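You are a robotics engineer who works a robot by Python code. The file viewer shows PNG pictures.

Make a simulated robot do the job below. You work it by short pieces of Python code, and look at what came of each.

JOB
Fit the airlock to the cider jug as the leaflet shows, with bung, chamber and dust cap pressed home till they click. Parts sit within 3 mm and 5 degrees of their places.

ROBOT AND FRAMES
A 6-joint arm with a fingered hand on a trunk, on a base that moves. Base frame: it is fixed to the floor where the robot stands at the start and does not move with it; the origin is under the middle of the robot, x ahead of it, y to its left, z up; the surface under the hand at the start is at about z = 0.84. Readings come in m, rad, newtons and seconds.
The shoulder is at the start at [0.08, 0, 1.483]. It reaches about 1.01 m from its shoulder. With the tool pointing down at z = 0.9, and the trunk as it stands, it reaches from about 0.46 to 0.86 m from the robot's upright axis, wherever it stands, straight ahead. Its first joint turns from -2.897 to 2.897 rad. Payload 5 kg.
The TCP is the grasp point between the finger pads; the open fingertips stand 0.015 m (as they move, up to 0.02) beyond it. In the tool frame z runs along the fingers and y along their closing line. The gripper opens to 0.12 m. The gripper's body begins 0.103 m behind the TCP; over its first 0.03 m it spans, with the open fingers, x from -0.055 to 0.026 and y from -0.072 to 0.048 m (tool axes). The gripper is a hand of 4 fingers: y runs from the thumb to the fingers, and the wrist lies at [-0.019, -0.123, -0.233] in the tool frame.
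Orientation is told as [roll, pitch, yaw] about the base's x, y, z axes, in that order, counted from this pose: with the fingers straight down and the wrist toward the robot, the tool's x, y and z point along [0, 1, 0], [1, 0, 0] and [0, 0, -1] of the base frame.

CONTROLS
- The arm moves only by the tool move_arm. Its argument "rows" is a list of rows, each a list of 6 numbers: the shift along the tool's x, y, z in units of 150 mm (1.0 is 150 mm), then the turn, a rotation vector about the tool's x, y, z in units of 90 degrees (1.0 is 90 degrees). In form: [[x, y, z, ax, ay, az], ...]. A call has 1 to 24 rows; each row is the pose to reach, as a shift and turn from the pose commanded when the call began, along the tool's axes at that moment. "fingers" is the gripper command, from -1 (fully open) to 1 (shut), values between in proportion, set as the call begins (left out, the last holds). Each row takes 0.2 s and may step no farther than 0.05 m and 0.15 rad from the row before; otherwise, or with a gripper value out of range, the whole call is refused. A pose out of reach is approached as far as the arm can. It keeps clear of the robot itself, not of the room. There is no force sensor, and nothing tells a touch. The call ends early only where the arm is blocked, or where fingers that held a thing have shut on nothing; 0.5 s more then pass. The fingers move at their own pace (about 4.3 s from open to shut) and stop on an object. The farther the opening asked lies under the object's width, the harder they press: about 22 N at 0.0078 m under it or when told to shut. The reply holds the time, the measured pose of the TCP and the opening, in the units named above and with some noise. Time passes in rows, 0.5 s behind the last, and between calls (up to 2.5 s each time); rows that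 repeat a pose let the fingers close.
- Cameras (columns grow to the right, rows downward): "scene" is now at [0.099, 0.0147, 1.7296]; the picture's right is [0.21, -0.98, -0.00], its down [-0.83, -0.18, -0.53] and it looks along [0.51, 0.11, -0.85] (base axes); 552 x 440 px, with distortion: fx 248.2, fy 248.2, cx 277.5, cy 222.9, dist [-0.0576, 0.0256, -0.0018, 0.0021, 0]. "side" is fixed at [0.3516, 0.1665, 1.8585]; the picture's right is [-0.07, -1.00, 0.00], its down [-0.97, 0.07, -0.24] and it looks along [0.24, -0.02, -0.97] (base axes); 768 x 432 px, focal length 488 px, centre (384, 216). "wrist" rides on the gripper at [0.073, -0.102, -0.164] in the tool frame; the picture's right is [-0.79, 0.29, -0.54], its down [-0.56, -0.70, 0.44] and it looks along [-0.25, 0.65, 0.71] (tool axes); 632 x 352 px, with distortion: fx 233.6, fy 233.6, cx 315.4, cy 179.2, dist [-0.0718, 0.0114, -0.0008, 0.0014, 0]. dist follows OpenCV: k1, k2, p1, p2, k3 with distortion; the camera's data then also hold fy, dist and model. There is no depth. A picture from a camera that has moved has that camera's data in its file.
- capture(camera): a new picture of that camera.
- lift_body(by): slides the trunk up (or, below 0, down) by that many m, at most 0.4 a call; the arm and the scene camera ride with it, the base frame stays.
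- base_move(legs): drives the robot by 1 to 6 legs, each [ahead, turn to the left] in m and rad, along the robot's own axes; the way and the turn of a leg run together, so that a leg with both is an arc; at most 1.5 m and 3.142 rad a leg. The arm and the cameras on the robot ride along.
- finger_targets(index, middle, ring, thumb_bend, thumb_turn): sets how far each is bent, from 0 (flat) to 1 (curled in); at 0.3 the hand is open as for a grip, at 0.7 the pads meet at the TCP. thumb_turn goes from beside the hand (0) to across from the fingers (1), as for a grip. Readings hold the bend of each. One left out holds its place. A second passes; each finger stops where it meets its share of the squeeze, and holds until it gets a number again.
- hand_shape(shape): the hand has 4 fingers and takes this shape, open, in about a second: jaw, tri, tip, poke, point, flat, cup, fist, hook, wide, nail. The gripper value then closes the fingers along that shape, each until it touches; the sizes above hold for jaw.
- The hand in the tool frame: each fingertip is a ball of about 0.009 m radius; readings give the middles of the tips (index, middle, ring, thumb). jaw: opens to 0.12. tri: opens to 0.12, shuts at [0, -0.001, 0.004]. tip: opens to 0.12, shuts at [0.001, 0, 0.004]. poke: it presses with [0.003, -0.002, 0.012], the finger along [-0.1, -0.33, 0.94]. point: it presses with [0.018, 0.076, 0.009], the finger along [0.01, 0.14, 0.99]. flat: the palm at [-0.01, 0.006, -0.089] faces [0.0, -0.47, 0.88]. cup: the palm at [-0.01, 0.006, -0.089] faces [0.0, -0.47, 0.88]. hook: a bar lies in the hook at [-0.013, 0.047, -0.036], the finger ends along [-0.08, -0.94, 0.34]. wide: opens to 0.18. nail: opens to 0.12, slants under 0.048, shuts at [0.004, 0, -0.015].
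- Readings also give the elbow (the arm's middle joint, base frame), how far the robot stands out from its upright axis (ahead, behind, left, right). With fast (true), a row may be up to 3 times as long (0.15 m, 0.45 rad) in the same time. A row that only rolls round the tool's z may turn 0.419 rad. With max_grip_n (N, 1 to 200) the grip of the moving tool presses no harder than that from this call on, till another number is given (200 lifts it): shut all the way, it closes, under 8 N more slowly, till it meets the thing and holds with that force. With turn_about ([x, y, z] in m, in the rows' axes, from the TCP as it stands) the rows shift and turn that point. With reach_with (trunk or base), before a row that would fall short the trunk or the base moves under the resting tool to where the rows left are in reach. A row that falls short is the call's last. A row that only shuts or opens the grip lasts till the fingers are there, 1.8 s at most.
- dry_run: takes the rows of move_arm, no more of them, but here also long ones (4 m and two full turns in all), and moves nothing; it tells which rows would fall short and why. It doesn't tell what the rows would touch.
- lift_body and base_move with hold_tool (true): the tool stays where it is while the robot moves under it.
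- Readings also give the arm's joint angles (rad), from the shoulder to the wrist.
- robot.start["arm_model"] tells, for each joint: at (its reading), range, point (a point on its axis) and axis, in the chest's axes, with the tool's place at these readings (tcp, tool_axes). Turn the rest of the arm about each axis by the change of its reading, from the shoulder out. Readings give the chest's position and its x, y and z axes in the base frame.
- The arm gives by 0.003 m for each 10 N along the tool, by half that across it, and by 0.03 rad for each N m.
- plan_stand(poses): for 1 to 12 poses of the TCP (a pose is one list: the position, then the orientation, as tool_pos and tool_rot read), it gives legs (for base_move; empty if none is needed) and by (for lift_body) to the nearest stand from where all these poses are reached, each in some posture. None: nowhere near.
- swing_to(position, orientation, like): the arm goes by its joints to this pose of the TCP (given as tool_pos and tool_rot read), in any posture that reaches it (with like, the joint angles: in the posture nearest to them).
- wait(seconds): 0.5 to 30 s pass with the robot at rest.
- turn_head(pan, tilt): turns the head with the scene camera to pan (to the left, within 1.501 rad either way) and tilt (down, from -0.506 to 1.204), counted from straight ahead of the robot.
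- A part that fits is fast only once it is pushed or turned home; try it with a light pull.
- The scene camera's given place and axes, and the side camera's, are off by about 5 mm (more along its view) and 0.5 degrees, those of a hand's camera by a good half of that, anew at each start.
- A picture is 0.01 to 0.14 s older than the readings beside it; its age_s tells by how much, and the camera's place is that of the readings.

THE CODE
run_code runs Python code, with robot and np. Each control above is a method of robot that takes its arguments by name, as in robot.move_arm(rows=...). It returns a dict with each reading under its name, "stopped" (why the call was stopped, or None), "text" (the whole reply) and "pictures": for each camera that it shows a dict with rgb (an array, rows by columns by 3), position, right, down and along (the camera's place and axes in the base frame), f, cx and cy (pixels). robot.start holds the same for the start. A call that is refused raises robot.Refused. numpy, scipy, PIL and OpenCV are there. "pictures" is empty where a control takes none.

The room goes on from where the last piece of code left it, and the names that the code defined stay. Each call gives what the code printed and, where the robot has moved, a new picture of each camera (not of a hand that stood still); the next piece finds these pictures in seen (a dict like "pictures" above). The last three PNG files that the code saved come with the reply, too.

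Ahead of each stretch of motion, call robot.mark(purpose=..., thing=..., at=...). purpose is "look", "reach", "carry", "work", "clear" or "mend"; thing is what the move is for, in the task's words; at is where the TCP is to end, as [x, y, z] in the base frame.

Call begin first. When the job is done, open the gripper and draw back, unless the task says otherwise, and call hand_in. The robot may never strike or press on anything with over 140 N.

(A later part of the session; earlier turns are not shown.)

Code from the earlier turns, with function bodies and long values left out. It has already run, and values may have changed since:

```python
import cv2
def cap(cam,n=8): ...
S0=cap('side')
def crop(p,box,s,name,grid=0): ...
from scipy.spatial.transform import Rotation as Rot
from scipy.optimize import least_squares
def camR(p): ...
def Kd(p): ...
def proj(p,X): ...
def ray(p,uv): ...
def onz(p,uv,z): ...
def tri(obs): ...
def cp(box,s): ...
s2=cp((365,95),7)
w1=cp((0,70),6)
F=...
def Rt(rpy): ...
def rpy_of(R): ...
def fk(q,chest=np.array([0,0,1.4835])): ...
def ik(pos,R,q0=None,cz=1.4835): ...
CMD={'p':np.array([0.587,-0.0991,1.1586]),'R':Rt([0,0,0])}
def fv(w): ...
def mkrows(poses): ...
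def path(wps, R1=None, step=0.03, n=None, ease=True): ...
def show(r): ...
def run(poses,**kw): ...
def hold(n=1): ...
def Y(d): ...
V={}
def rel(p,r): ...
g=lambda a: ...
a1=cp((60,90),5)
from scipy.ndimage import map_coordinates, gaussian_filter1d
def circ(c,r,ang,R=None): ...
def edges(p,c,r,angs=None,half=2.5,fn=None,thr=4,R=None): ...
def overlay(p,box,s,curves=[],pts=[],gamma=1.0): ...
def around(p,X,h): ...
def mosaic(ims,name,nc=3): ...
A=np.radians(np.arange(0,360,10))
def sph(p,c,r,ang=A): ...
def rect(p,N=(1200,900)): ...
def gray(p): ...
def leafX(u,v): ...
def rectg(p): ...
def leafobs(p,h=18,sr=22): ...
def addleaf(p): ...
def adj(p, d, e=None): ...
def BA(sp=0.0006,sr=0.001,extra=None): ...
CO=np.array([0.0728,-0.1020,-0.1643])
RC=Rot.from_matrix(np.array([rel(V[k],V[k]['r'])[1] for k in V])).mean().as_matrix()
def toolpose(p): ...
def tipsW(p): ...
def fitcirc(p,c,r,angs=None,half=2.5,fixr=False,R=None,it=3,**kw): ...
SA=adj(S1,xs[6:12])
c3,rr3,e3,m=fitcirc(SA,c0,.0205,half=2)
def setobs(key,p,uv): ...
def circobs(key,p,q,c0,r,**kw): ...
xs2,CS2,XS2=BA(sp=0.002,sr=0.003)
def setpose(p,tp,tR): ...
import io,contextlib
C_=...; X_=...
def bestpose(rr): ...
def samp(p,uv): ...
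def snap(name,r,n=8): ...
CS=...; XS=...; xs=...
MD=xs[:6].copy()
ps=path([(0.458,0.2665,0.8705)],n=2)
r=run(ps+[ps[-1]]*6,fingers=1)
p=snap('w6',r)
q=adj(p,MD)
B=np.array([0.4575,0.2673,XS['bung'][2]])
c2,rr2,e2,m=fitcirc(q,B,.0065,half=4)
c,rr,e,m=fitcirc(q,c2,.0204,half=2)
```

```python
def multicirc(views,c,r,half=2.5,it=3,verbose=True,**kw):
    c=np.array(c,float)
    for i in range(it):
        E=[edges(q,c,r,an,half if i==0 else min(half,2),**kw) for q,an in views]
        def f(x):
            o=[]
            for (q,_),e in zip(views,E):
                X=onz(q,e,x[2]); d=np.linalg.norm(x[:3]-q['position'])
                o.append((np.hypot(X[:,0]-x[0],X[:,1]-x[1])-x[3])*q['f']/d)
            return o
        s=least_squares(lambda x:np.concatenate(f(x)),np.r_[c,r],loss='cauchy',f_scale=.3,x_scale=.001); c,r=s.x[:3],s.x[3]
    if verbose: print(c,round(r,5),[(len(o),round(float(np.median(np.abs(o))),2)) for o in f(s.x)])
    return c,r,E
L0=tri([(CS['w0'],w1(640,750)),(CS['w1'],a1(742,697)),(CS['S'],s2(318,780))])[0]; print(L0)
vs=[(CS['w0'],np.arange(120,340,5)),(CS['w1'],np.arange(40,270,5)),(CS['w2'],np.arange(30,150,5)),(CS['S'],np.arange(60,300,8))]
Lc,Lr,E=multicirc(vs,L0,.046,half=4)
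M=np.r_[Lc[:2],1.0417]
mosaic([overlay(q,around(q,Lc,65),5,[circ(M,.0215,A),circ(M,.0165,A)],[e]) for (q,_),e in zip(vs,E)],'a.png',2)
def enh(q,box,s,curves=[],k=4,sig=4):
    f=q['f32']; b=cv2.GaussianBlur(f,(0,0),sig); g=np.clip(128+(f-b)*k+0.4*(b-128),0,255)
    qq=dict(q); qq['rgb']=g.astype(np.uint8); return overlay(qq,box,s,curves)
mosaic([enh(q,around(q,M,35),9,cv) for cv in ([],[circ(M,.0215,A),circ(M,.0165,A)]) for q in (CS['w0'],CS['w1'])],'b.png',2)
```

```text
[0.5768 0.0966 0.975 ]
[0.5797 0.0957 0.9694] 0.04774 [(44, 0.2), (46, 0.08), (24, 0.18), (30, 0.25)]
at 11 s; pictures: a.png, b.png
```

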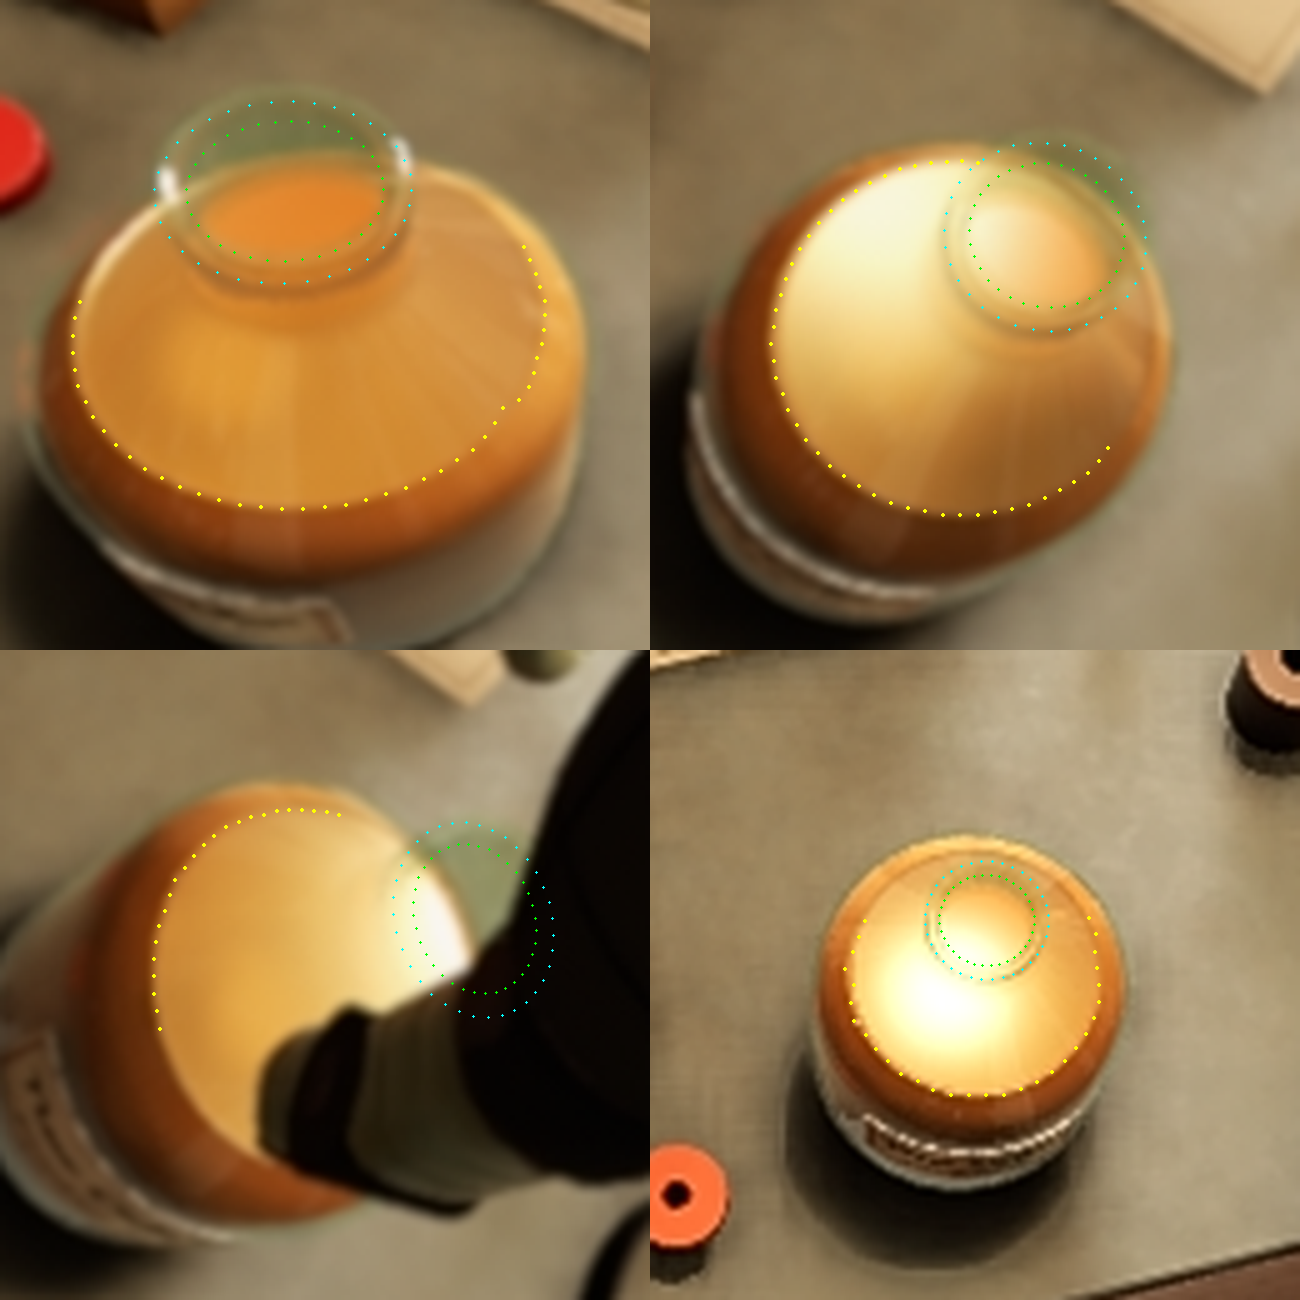

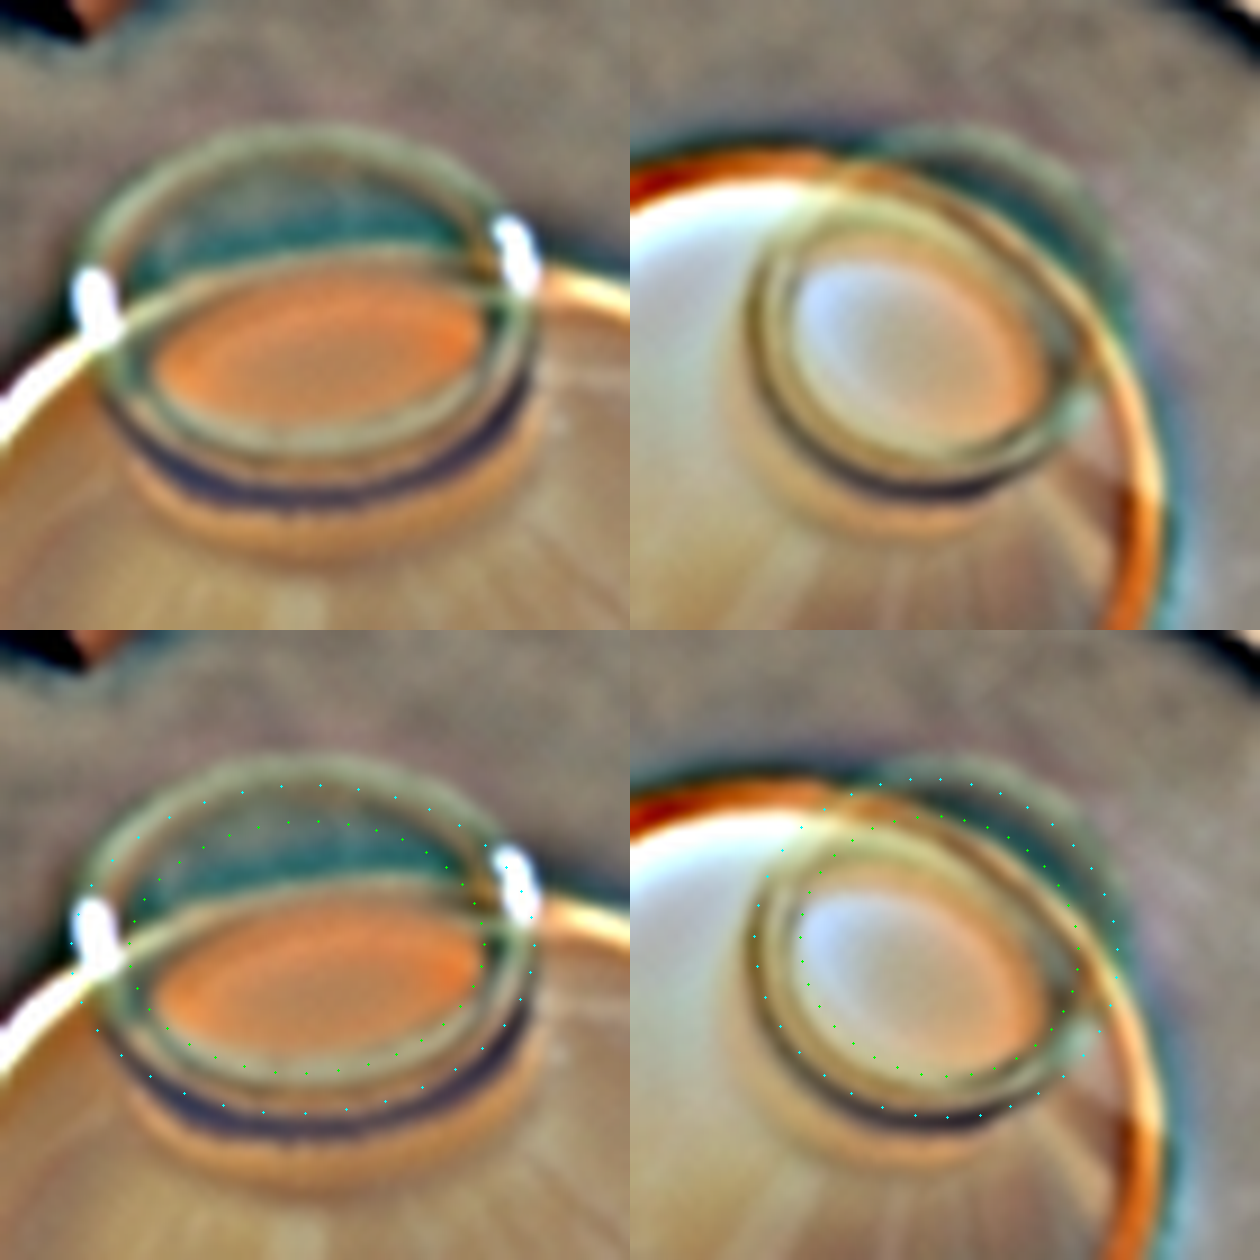

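```python
M=np.array([0.5797,0.096,1.047])
mosaic([enh(q,around(q,M,35),9,[circ(M,.0205,A),circ(M,.0165,A)]) for q in (CS['w0'],CS['w1'])],'b.png',2)
hB=np.array([0.0013,-0.0007,-0.0049])
tgt=M-Y(15)@hB; tgt[2]=1.092; print(tgt)
robot.mark(purpose='carry',thing='bung',at=[0.580,0.095,1.058])
r=run(path([(0.458,0.2665,1.0),(0.52,0.19,1.125),(tgt[0],tgt[1],1.125),tgt],step=0.028))
p=snap('w7',r); q=adj(p,MD)
Bc=p['tp']+p['tR']@hB
c2,rr2,e2,m=fitcirc(q,Bc,.0065,half=4); print(c2,rr2,m)
print('in tool',p['tR'].T@(c2-p['tp']))
box=(210,170,370,320)
mosaic([overlay(q,box,5,[circ(M,.0205,A),circ(Lc,Lr,A),circ(c2,.0204,A)],[e2],gamma=.7),enh(q,box,5)],'a.png')
```

```text
[0.5807 0.0949 1.092 ]
t 14.1 stopped None pos [0.582, 0.0948, 1.0909] rot [0.0, 0.001, 0.265] w 0.0296
  cmd [0.5807 0.0949 1.092 ] [0.     0.     0.2618] err mm [ 1.3 -0.1 -1.1]
  tips [[0.0113, 0.0232, 0.0052], [-0.0119, 0.0215, 0.0046], [-0.033, -0.0045, -0.0779], [0.0005, -0.0263, 0.0031]] bend [0.6, 0.62, 1.0, 0.59, 1.0] chest [-0.0001, 0.0001, 1.4835] q [-0.112, 0.243, 0.0, 2.168, 0.094, -1.77, -0.103]
  tool best [0.5821 0.0948 1.0915] [0.0003 0.0005 0.2647] given [0.5831 0.0955 1.09  ] [0.0021 0.0006 0.2671]
[0.581  0.0961 1.0964] 0.0065594938605061095 0.11861655909213391
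in tool [ 0.0015 -0.0007 -0.0049]
at 14 s; pictures: scene, wrist, side, b.png, a.png
```

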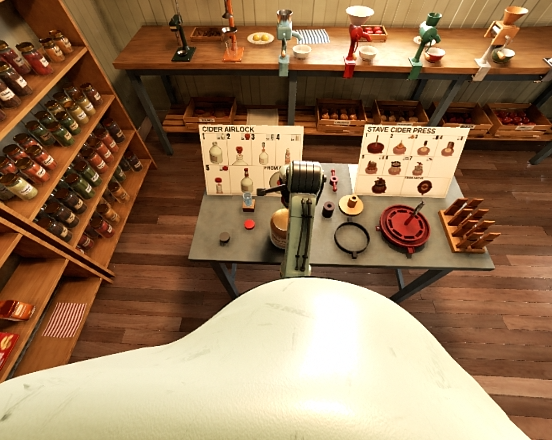

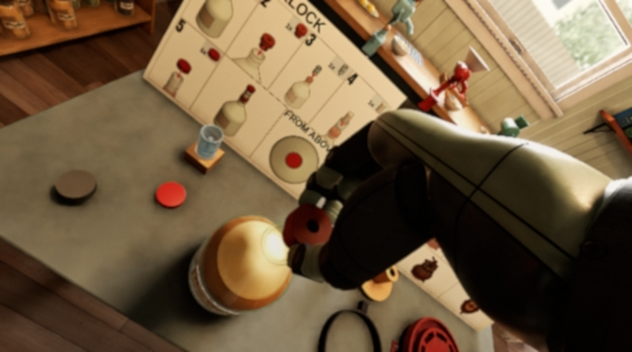

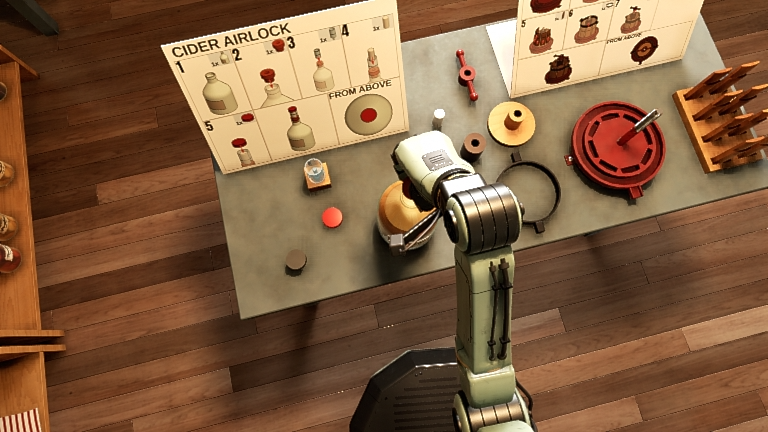

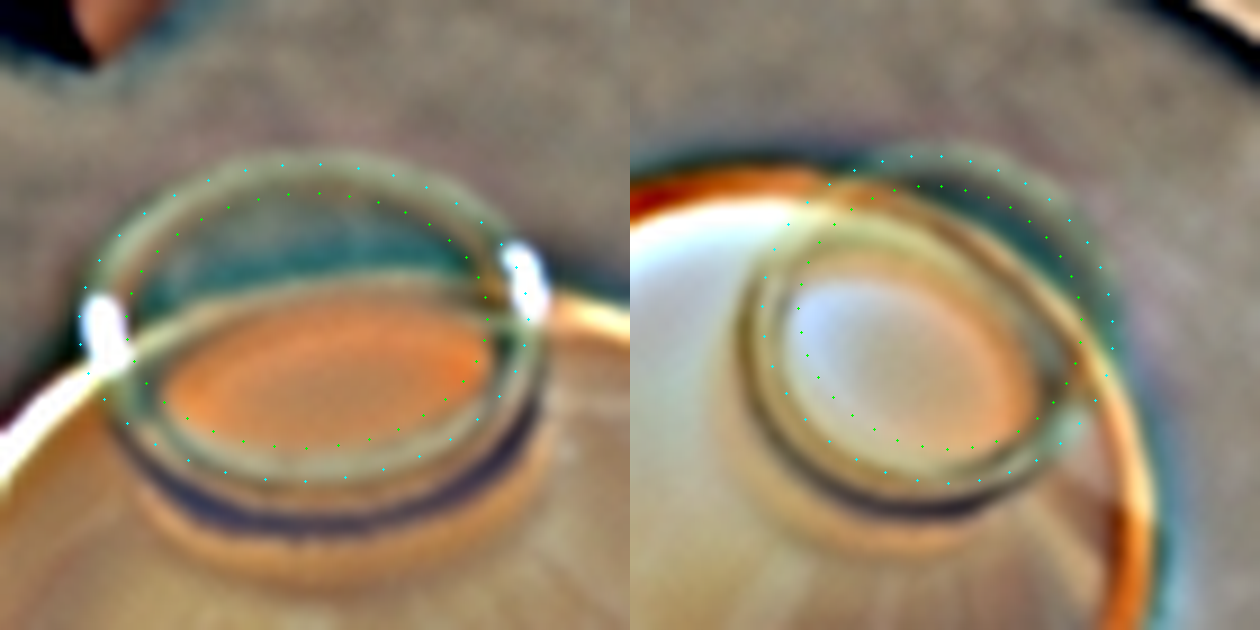

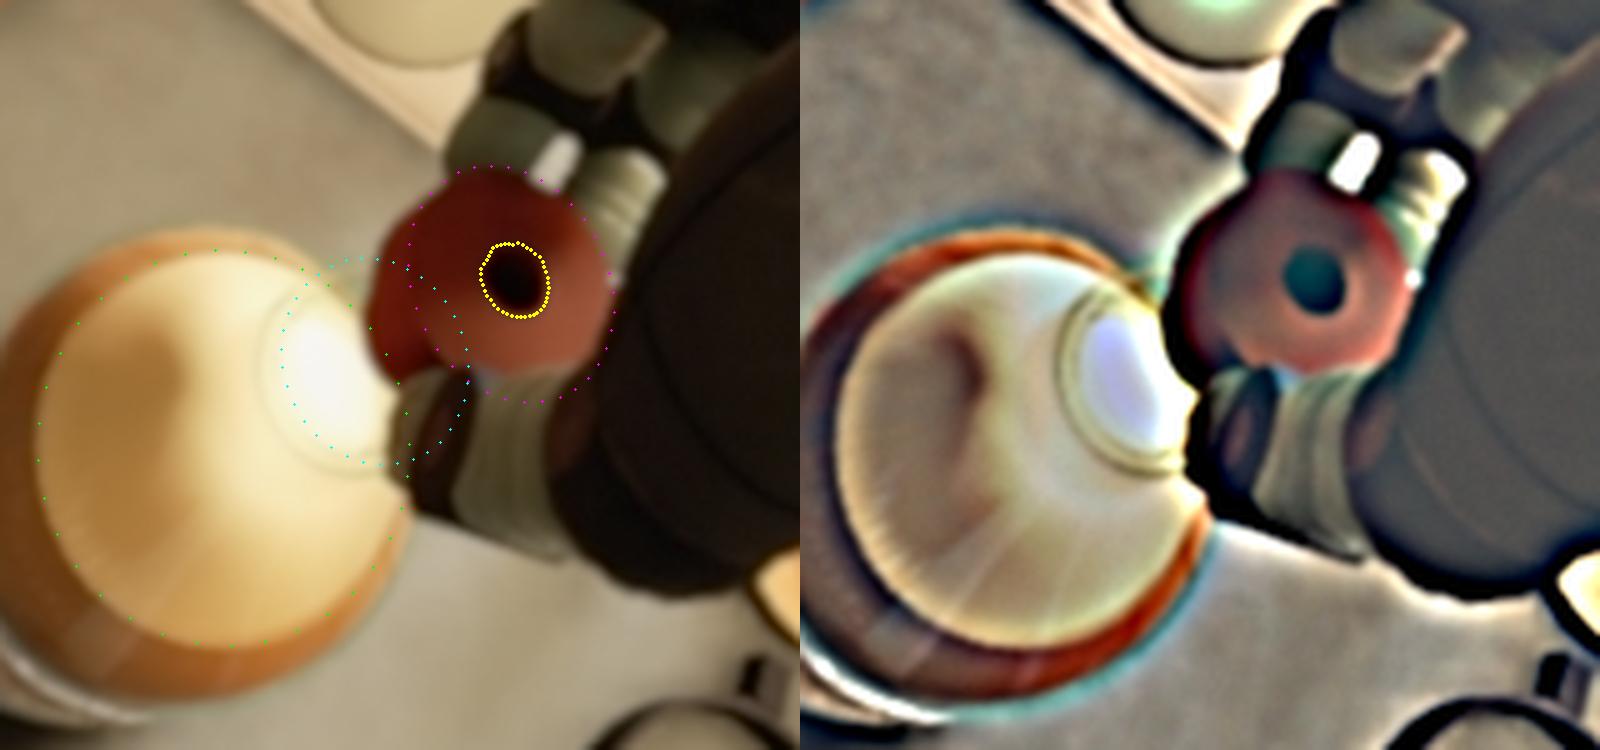

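```python
def addview(p,keys=(('solid',.0204,None),('cap',.021,None))):
    addleaf(p); q=adj(p,MD)
    for k,r_,an in keys: circobs(k,p,q,XS[k],r_,angs=an,half=2.5)
for k in ('w0',): addview(V[k],(('cap',.021,None),))
for k in ('w1','w2','w7'): addview(V[k])
for k in ('w3','w4','w5','w6'): addview(V[k],(('solid',.0204,None),))
def doBA(keys=('bung','cap','solid','chamtop','blockFR','blockFRb','float')):
    global xs,CS,XS,MD
    bu=io.StringIO()
    with contextlib.redirect_stdout(bu): xs,CS,XS=BA(sp=0.0006,sr=0.001)
    MD=xs[:6].copy()
    print('\n'.join(l for l in bu.getvalue().split('\n') if l and (l[0] in 'rw' or l.split()[0] in keys)))
doBA()
vs=[(CS['w0'],np.arange(120,340,5)),(CS['w1'],np.arange(40,270,5)),(CS['w2'],np.arange(30,150,5)),(CS['S'],np.arange(60,300,8)),(CS['w7'],np.arange(40,230,5))]
Lc,Lr,E=multicirc(vs,Lc,Lr,half=2.5)
def heldcam(p): # camera in the tool frame
    q=dict(p); setpose(q,np.zeros(3),np.eye(3)); return adj(q,MD)
def toolBA(k): return toolpose(adj(CS[k],-MD))
tp,tR=toolBA('w7'); print('tool',tp,rpy_of(tR)); tp6,tR6=toolBA('w6'); print(tp6)
c6=fitcirc(CS['w6'],np.r_[0.456,0.267,XS['bung'][2]],.0065,half=3)[0]; hB=tR6.T@(c6-tp6); print(hB)
c7=fitcirc(CS['w7'],tp+tR@hB,.0065,half=3)[0]; hB=tR.T@(c7-tp); print(c7,hB)
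mosaic([overlay(CS[k],(270,190,350,270),9,[circ(c,.0204,A),circ(c-[0,0,.016],.0195,A),circ(c-[0,0,.032],.014,A)],gamma=.5) for k,c in (('w6',c6),('w7',c7))],'a.png')
```

```text
w0 12
cap w0 [0.5976 0.2528 0.8557] 0.02104 0.157 45
w1 19
solid w1 [0.5098 0.3305 0.874 ] 0.02042 0.116 45
cap w1 [0.5969 0.253  0.8557] 0.02095 0.164 45
w2 18
solid w2 [0.5104 0.3305 0.874 ] 0.02048 0.166 45
cap w2 [0.5975 0.2531 0.8557] 0.02074 0.171 45
w7 18
solid w7 [0.5104 0.33   0.874 ] 0.02035 0.129 45
cap w7 [0.5973 0.2527 0.8557] 0.02093 0.152 45
w3 11
solid w3 [0.5112 0.3302 0.874 ] 0.02038 0.093 45
w4 12
solid w4 [0.5104 0.3299 0.874 ] 0.02036 0.087 45
w5 13
solid w5 [0.5106 0.3304 0.874 ] 0.02039 0.11 45
w6 13
solid w6 [0.5103 0.3301 0.874 ] 0.02033 0.139 45
rms 0.6765088300205442 mount [ 0.0002  0.0005  0.0029 -0.0017 -0.0024  0.0012] sd [0.0017 0.0017 0.0029 0.0027 0.0016 0.0015]
w0 [-0.0002  0.0001 -0.0002  0.0003 -0.0004 -0.0008]
w1 [ 0.0005 -0.0001  0.0004 -0.0002 -0.0001 -0.0002]
w2 [-0.0001  0.0002  0.0004  0.0006  0.      0.0003]
w3 [-0.0004  0.0002 -0.0003  0.0003 -0.0001  0.0002]
w4 [-0.     -0.0003 -0.     -0.0004 -0.      0.0006]
w5 [ 0.0001  0.0001  0.0003  0.      0.0004 -0.0005]
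w6 [ 0.0001 -0.0001 -0.0003 -0.0005 -0.      0.0004]
w7 [ 0.0001 -0.0001 -0.0002 -0.0003  0.0002  0.0001]
bung [0.5191 0.2179 0.8741] [0.0024 0.0019 0.0029]
cap [0.5978 0.253  0.8553] [0.0025 0.002  0.003 ]
solid [0.5106 0.3302 0.8741] [0.0024 0.0019 0.0028]
chamtop [0.6866 0.28   0.9271] [0.0025 0.0021 0.0028]
blockFR [0.6677 0.2516 0.8708] [0.0026 0.0021 0.003 ]
blockFRb [0.6687 0.2526 0.8435] [0.0026 0.0021 0.0031]
float [0.8028 0.0076 0.8886] [0.003  0.0022 0.0035]
[0.5796 0.0957 0.9691] 0.04758 [(44, 0.2), (46, 0.13), (24, 0.2), (30, 0.21), (38, 0.12)]
tool [0.582  0.0949 1.0917] [0.0004 0.0004 0.265 ]
[0.4569 0.2664 0.8697]
[ 0.0008 -0.0003 -0.0044]
[0.5814 0.096  1.0961] [ 0.0012 -0.0003 -0.0044]
at 14 s; pictures: a.png
```

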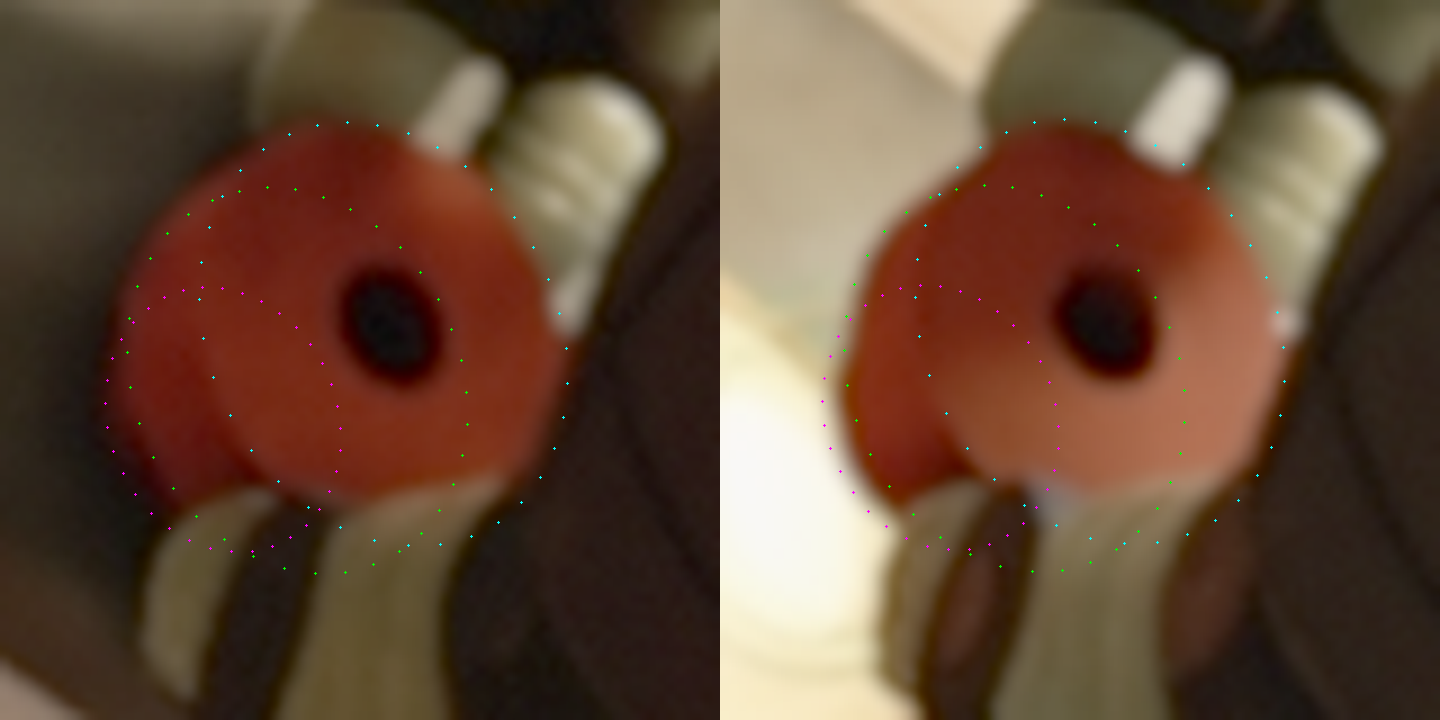

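```python
J=np.array([0.5796,0.0957])
def held(p,h,r_=.0065,half=4,angs=None):
    q=adj(p,MD); c,rr,e,m=fitcirc(q,p['tp']+p['tR']@h,r_,angs=angs,half=half)
    print('held',c,round(rr,5),'in tool',p['tR'].T@(c-p['tp']),round(m,2)); return q,c,e
def jugchk(q):
    c,rr,e,m=fitcirc(q,Lc,Lr,angs=np.arange(50,220,5),fixr=True); print('jug',c,round(m,2)); return c
r=run(path([(0.5796,0.0946,1.08),(0.5796,0.0946,1.0605)],n=6))
p=snap('w8',r); q,c2,e2=held(p,hB); jugchk(q)
mosaic([overlay(q,box,5,[circ(M,.0205,A),circ(Lc,Lr,A),circ(c2,.0204,A)],[e2],gamma=.7),enh(q,box,5)],'a.png')
```

```text
t 15.6 stopped None pos [0.5797, 0.0955, 1.0601] rot [0.0, -0.001, 0.263] w 0.0296
  cmd [0.5796 0.0946 1.0605] [0.     0.     0.2618] err mm [ 0.1  0.9 -0.4]
  tips [[0.011, 0.024, 0.0038], [-0.0119, 0.0215, 0.0046], [-0.033, -0.0045, -0.0779], [0.0006, -0.0262, 0.0033]] bend [0.6, 0.62, 1.0, 0.59, 1.0] chest [0.0001, -0.0, 1.4835] q [-0.113, 0.187, 0.0, 2.135, 0.091, -1.679, -0.11]
  tool best [0.5799 0.0952 1.0609] [ 0.     -0.0016  0.263 ] given [0.5816 0.0962 1.0591] [ 0.0025 -0.0014  0.2659]
held [0.5793 0.0962 1.0653] 0.00655 in tool [ 0.0011 -0.0003 -0.0044] 0.1
jug [0.5792 0.0956 0.9691] 0.2
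at 16 s; pictures: scene, wrist, side, a.png
```

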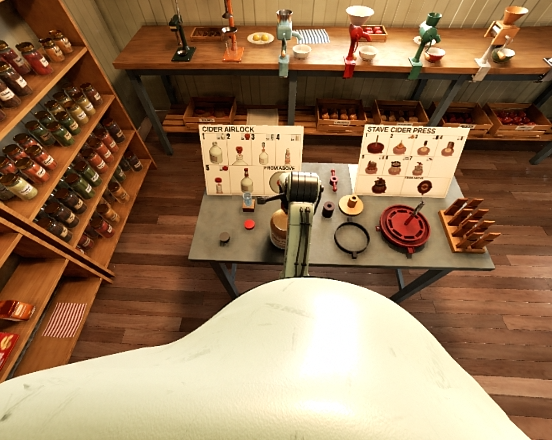

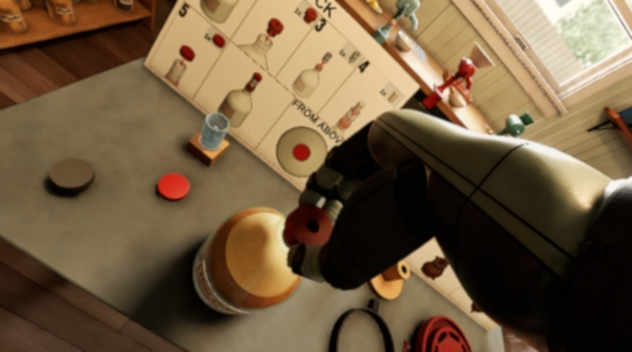

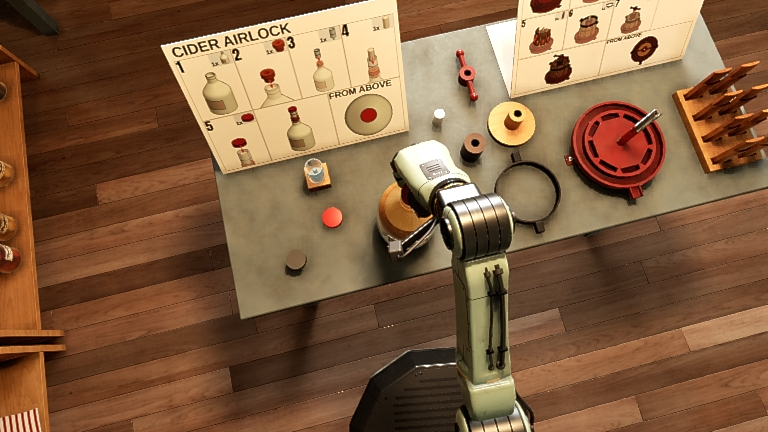

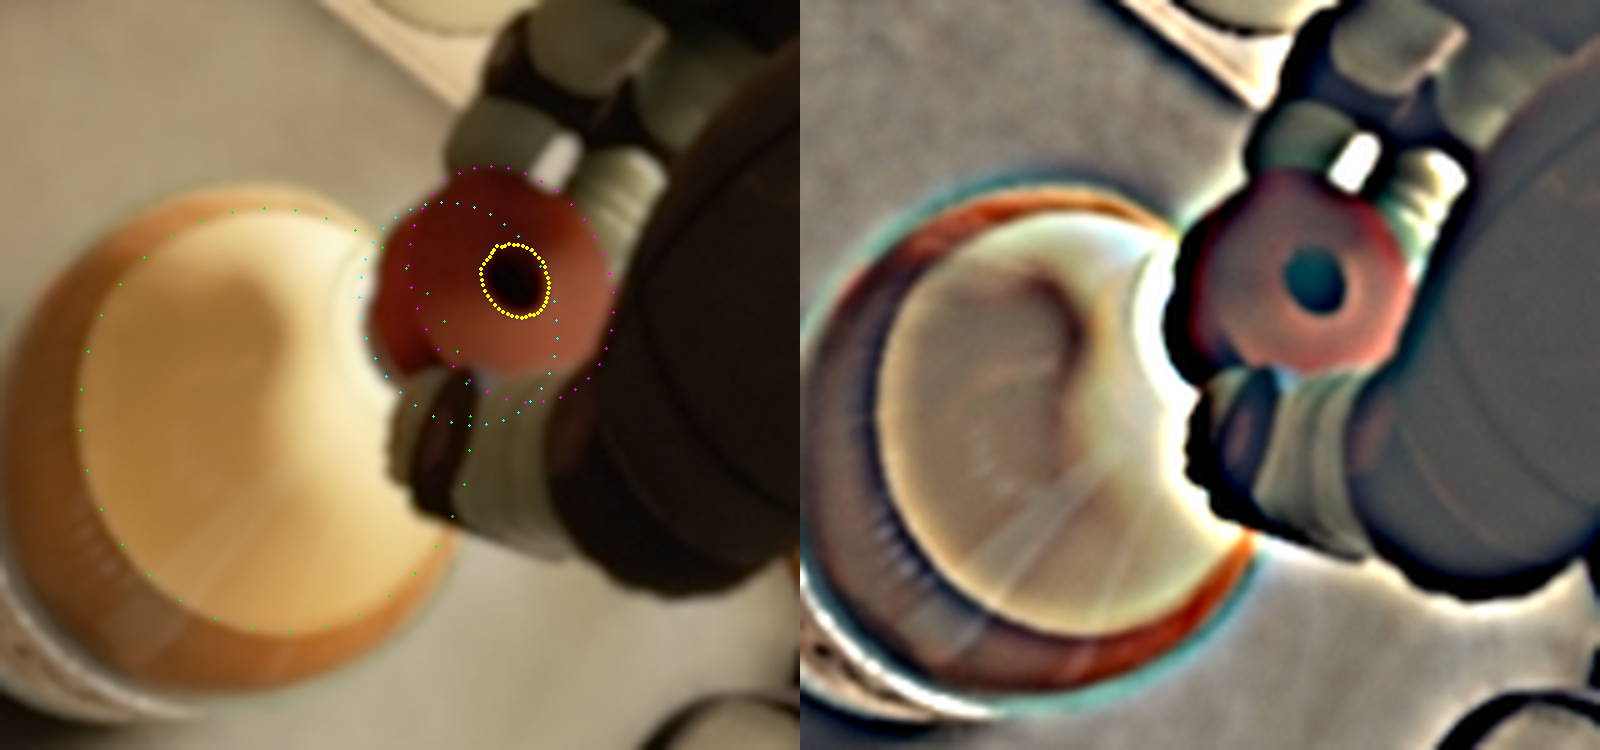

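```python
robot.mark(purpose='work',thing='bung',at=[0.5796,0.0946,1.056])
r=run(path([(0.5796,0.0944,1.0515)],n=3))
p=snap('w9',r); q,c2,e2=held(p,hB); jc=jugchk(q)
def onaxis(q,c,J):
    uv=proj(q,c)[0]; s=least_squares(lambda z: proj(q,[J[0],J[1],z[0]])[0]-uv,[c[2]],x_scale=.001); return s.x[0],s.fun
print('top if on axis',onaxis(q,c2,jc))
mosaic([overlay(q,box,5,[circ(M,.0205,A),circ(Lc,Lr,A),circ(c2,.0204,A)],[e2],gamma=.7),enh(q,box,5)],'a.png')
```

```text
t 16.5 stopped None pos [0.581, 0.0959, 1.0579] rot [-0.002, -0.016, 0.264] w 0.0307
  cmd [0.5796 0.0944 1.0515] [0.     0.     0.2618] err mm [1.4 1.5 6.4]
  tips [[0.011, 0.0232, 0.0042], [-0.012, 0.0226, 0.0029], [-0.033, -0.0045, -0.0779], [0.0011, -0.0287, 0.0032]] bend [0.6, 0.63, 1.0, 0.58, 1.0] chest [-0.001, 0.0004, 1.4832] q [-0.112, 0.175, 0.0, 2.129, 0.093, -1.649, -0.115]
  tool best [0.5814 0.0954 1.0573] [-0.0017 -0.0152  0.2647] given [0.5811 0.0953 1.057 ] [-0.0013 -0.016   0.2667]
held [0.5807 0.0966 1.0617] 0.0067 in tool [ 0.0013 -0.0003 -0.0044] 0.17
jug [0.5798 0.0959 0.9691] 0.19
top if on axis (np.float64(1.0624837977199277), array([0.5567, 0.991 ]))
at 17 s; pictures: scene, wrist, side, a.png
```

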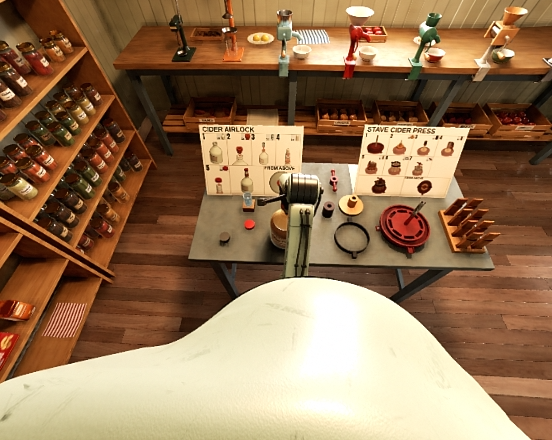

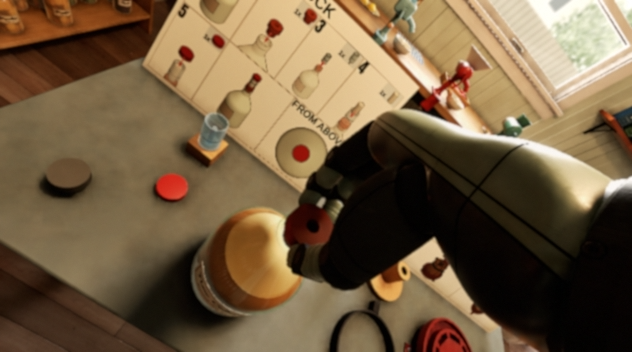

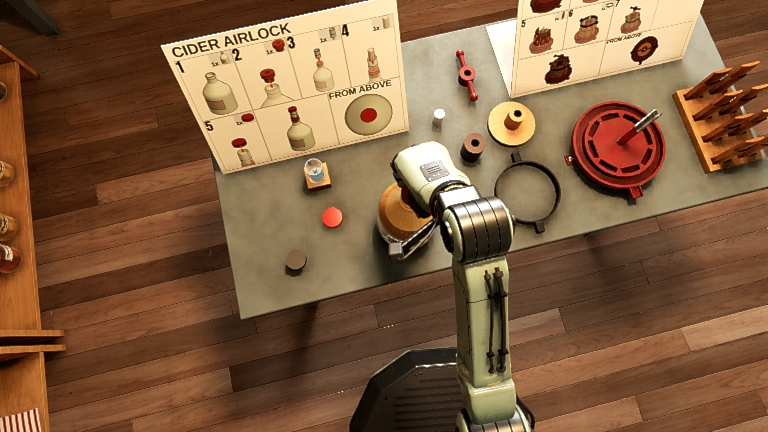

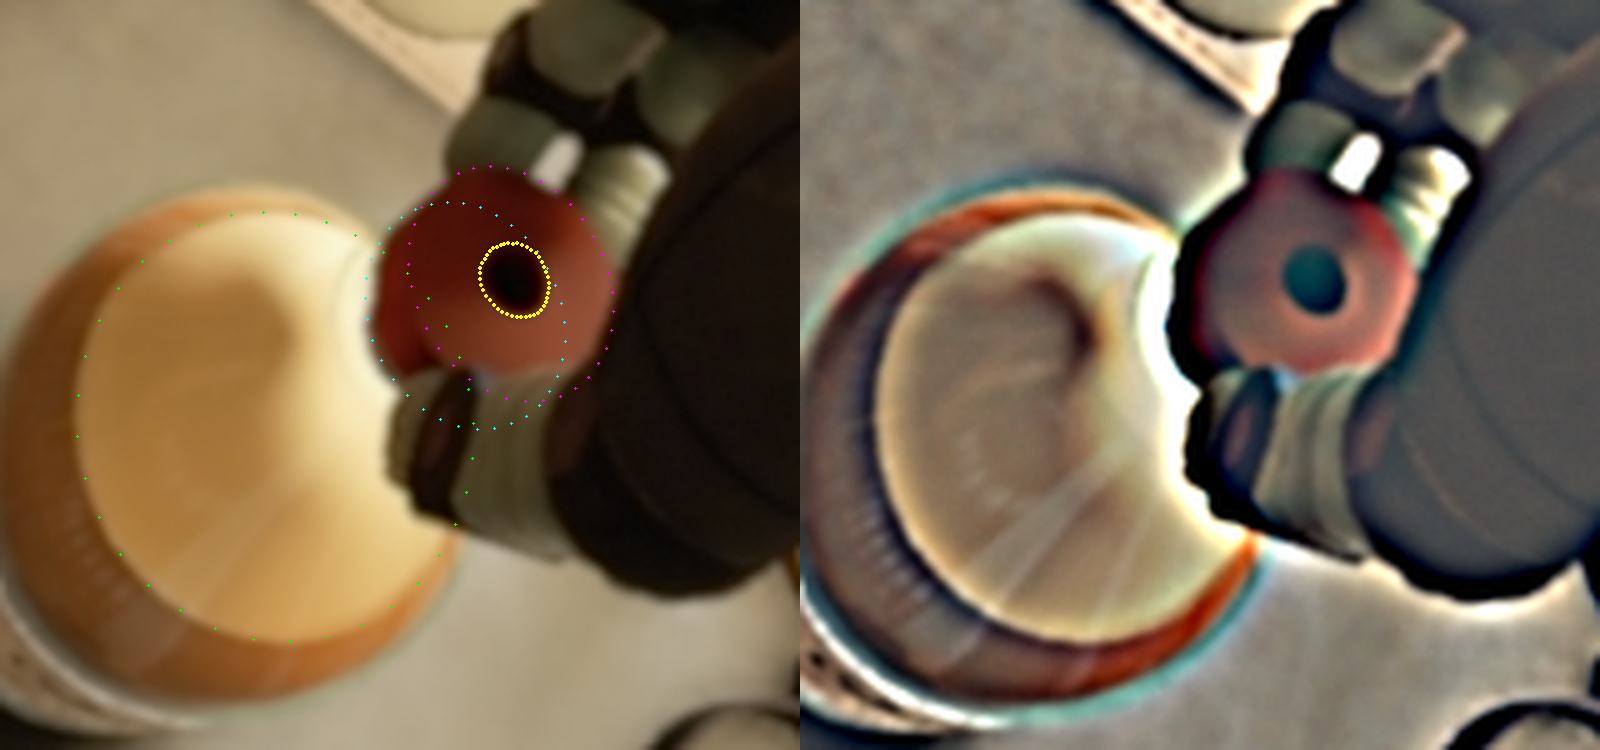

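```python
r=run(path([(0.5790,0.0940,1.0475)],n=2))
p=snap('w10',r); q,c2,e2=held(p,hB); jc=jugchk(q)
print('top if on axis',onaxis(q,c2,jc))
mosaic([overlay(q,box,5,[circ(M,.0205,A),circ(Lc,Lr,A),circ(c2,.0204,A)],[e2],gamma=.7),enh(q,box,5)],'a.png')
```

```text
t 17.2 stopped None pos [0.5805, 0.0949, 1.0564] rot [-0.003, -0.023, 0.266] w 0.0322
  cmd [0.579  0.094  1.0475] [0.     0.     0.2618] err mm [1.5 0.9 8.9]
  tips [[0.0113, 0.0231, 0.0039], [-0.0118, 0.0223, 0.0019], [-0.033, -0.0045, -0.0779], [-0.0002, -0.0266, 0.0033]] bend [0.61, 0.63, 1.0, 0.58, 1.0] chest [-0.001, 0.0002, 1.4831] q [-0.112, 0.169, 0.0, 2.133, 0.093, -1.641, -0.115]
  tool best [0.5809 0.0949 1.0562] [-0.0024 -0.0217  0.2654] given [0.5809 0.0947 1.0551] [-0.0016 -0.0223  0.2662]
held [0.5807 0.0959 1.0606] 0.00661 in tool [ 0.001   0.0002 -0.0044] 0.2
jug [0.5793 0.0957 0.9691] 0.15
top if on axis (np.float64(1.0622719365148594), array([0.3771, 0.6602]))
at 17 s; pictures: scene, wrist, side, a.png
```

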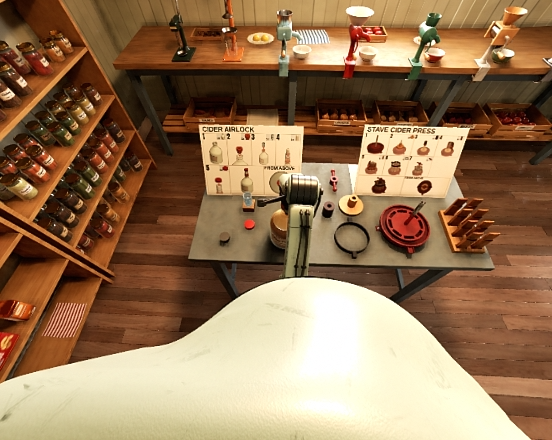

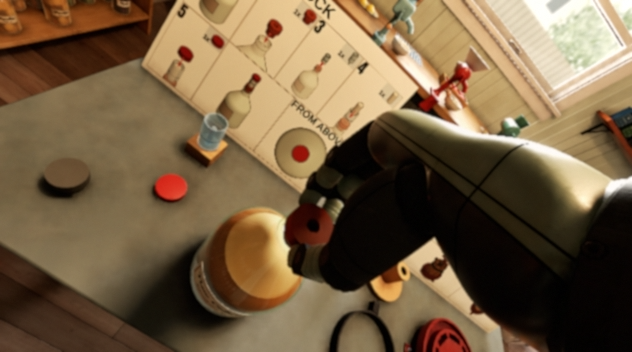

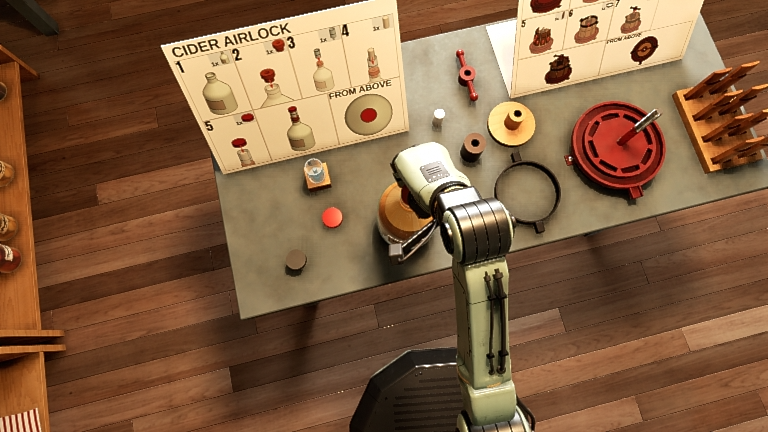

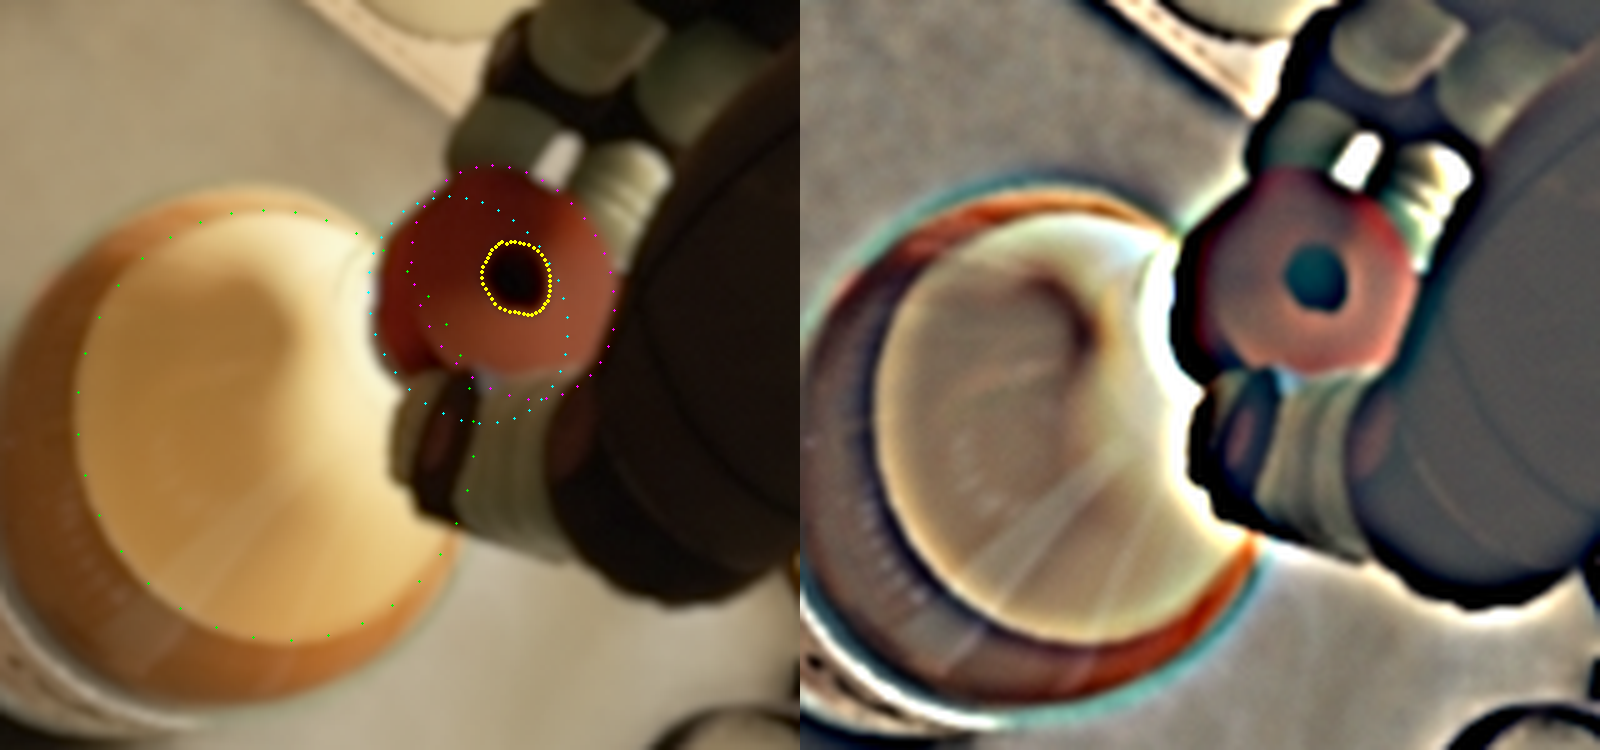

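```python
robot.mark(purpose='work',thing='bung',at=[0.580,0.095,1.062])
Rj=Y(15)
r=run([(np.array([0.5798,0.0946,z]),Rj) for z in (1.053,1.057,1.0595,1.0625)],max_grip_n=3)
p=snap('w11',r); q,c2,e2=held(p,hB); jc=jugchk(q)
print('top if on axis',onaxis(q,c2,jc))
mosaic([overlay(q,box,5,[circ(M,.0205,A),circ(Lc,Lr,A),circ(c2,.0204,A)],[e2],gamma=.7),enh(q,box,5)],'a.png')
```

```text
t 18.4 stopped None pos [0.5799, 0.0946, 1.0612] rot [-0.001, 0.0, 0.265] w 0.0326
  cmd [0.5798 0.0946 1.0625] [0.     0.     0.2618] err mm [ 0.1  0.  -1.3]
  tips [[0.011, 0.0252, 0.0043], [-0.0122, 0.0246, 0.0047], [-0.0333, -0.0074, -0.0738], [0.0001, -0.0296, 0.0035]] bend [0.59, 0.6, 0.99, 0.57, 1.0] chest [0.0001, -0.0008, 1.4826] q [-0.113, 0.187, 0.0, 2.136, 0.091, -1.681, -0.11]
  tool best [0.5798 0.0947 1.0611] [-0.0005 -0.0006  0.2641] given [0.58   0.0962 1.0606] [ 0.0022 -0.0026  0.2674]
held [0.5793 0.0956 1.0655] 0.00648 in tool [ 0.001  -0.0002 -0.0044] 0.1
jug [0.5789 0.0955 0.9691] 0.19
top if on axis (np.float64(1.0660044814562273), array([0.1649, 0.2997]))
at 18 s; pictures: scene, wrist, side, a.png
```

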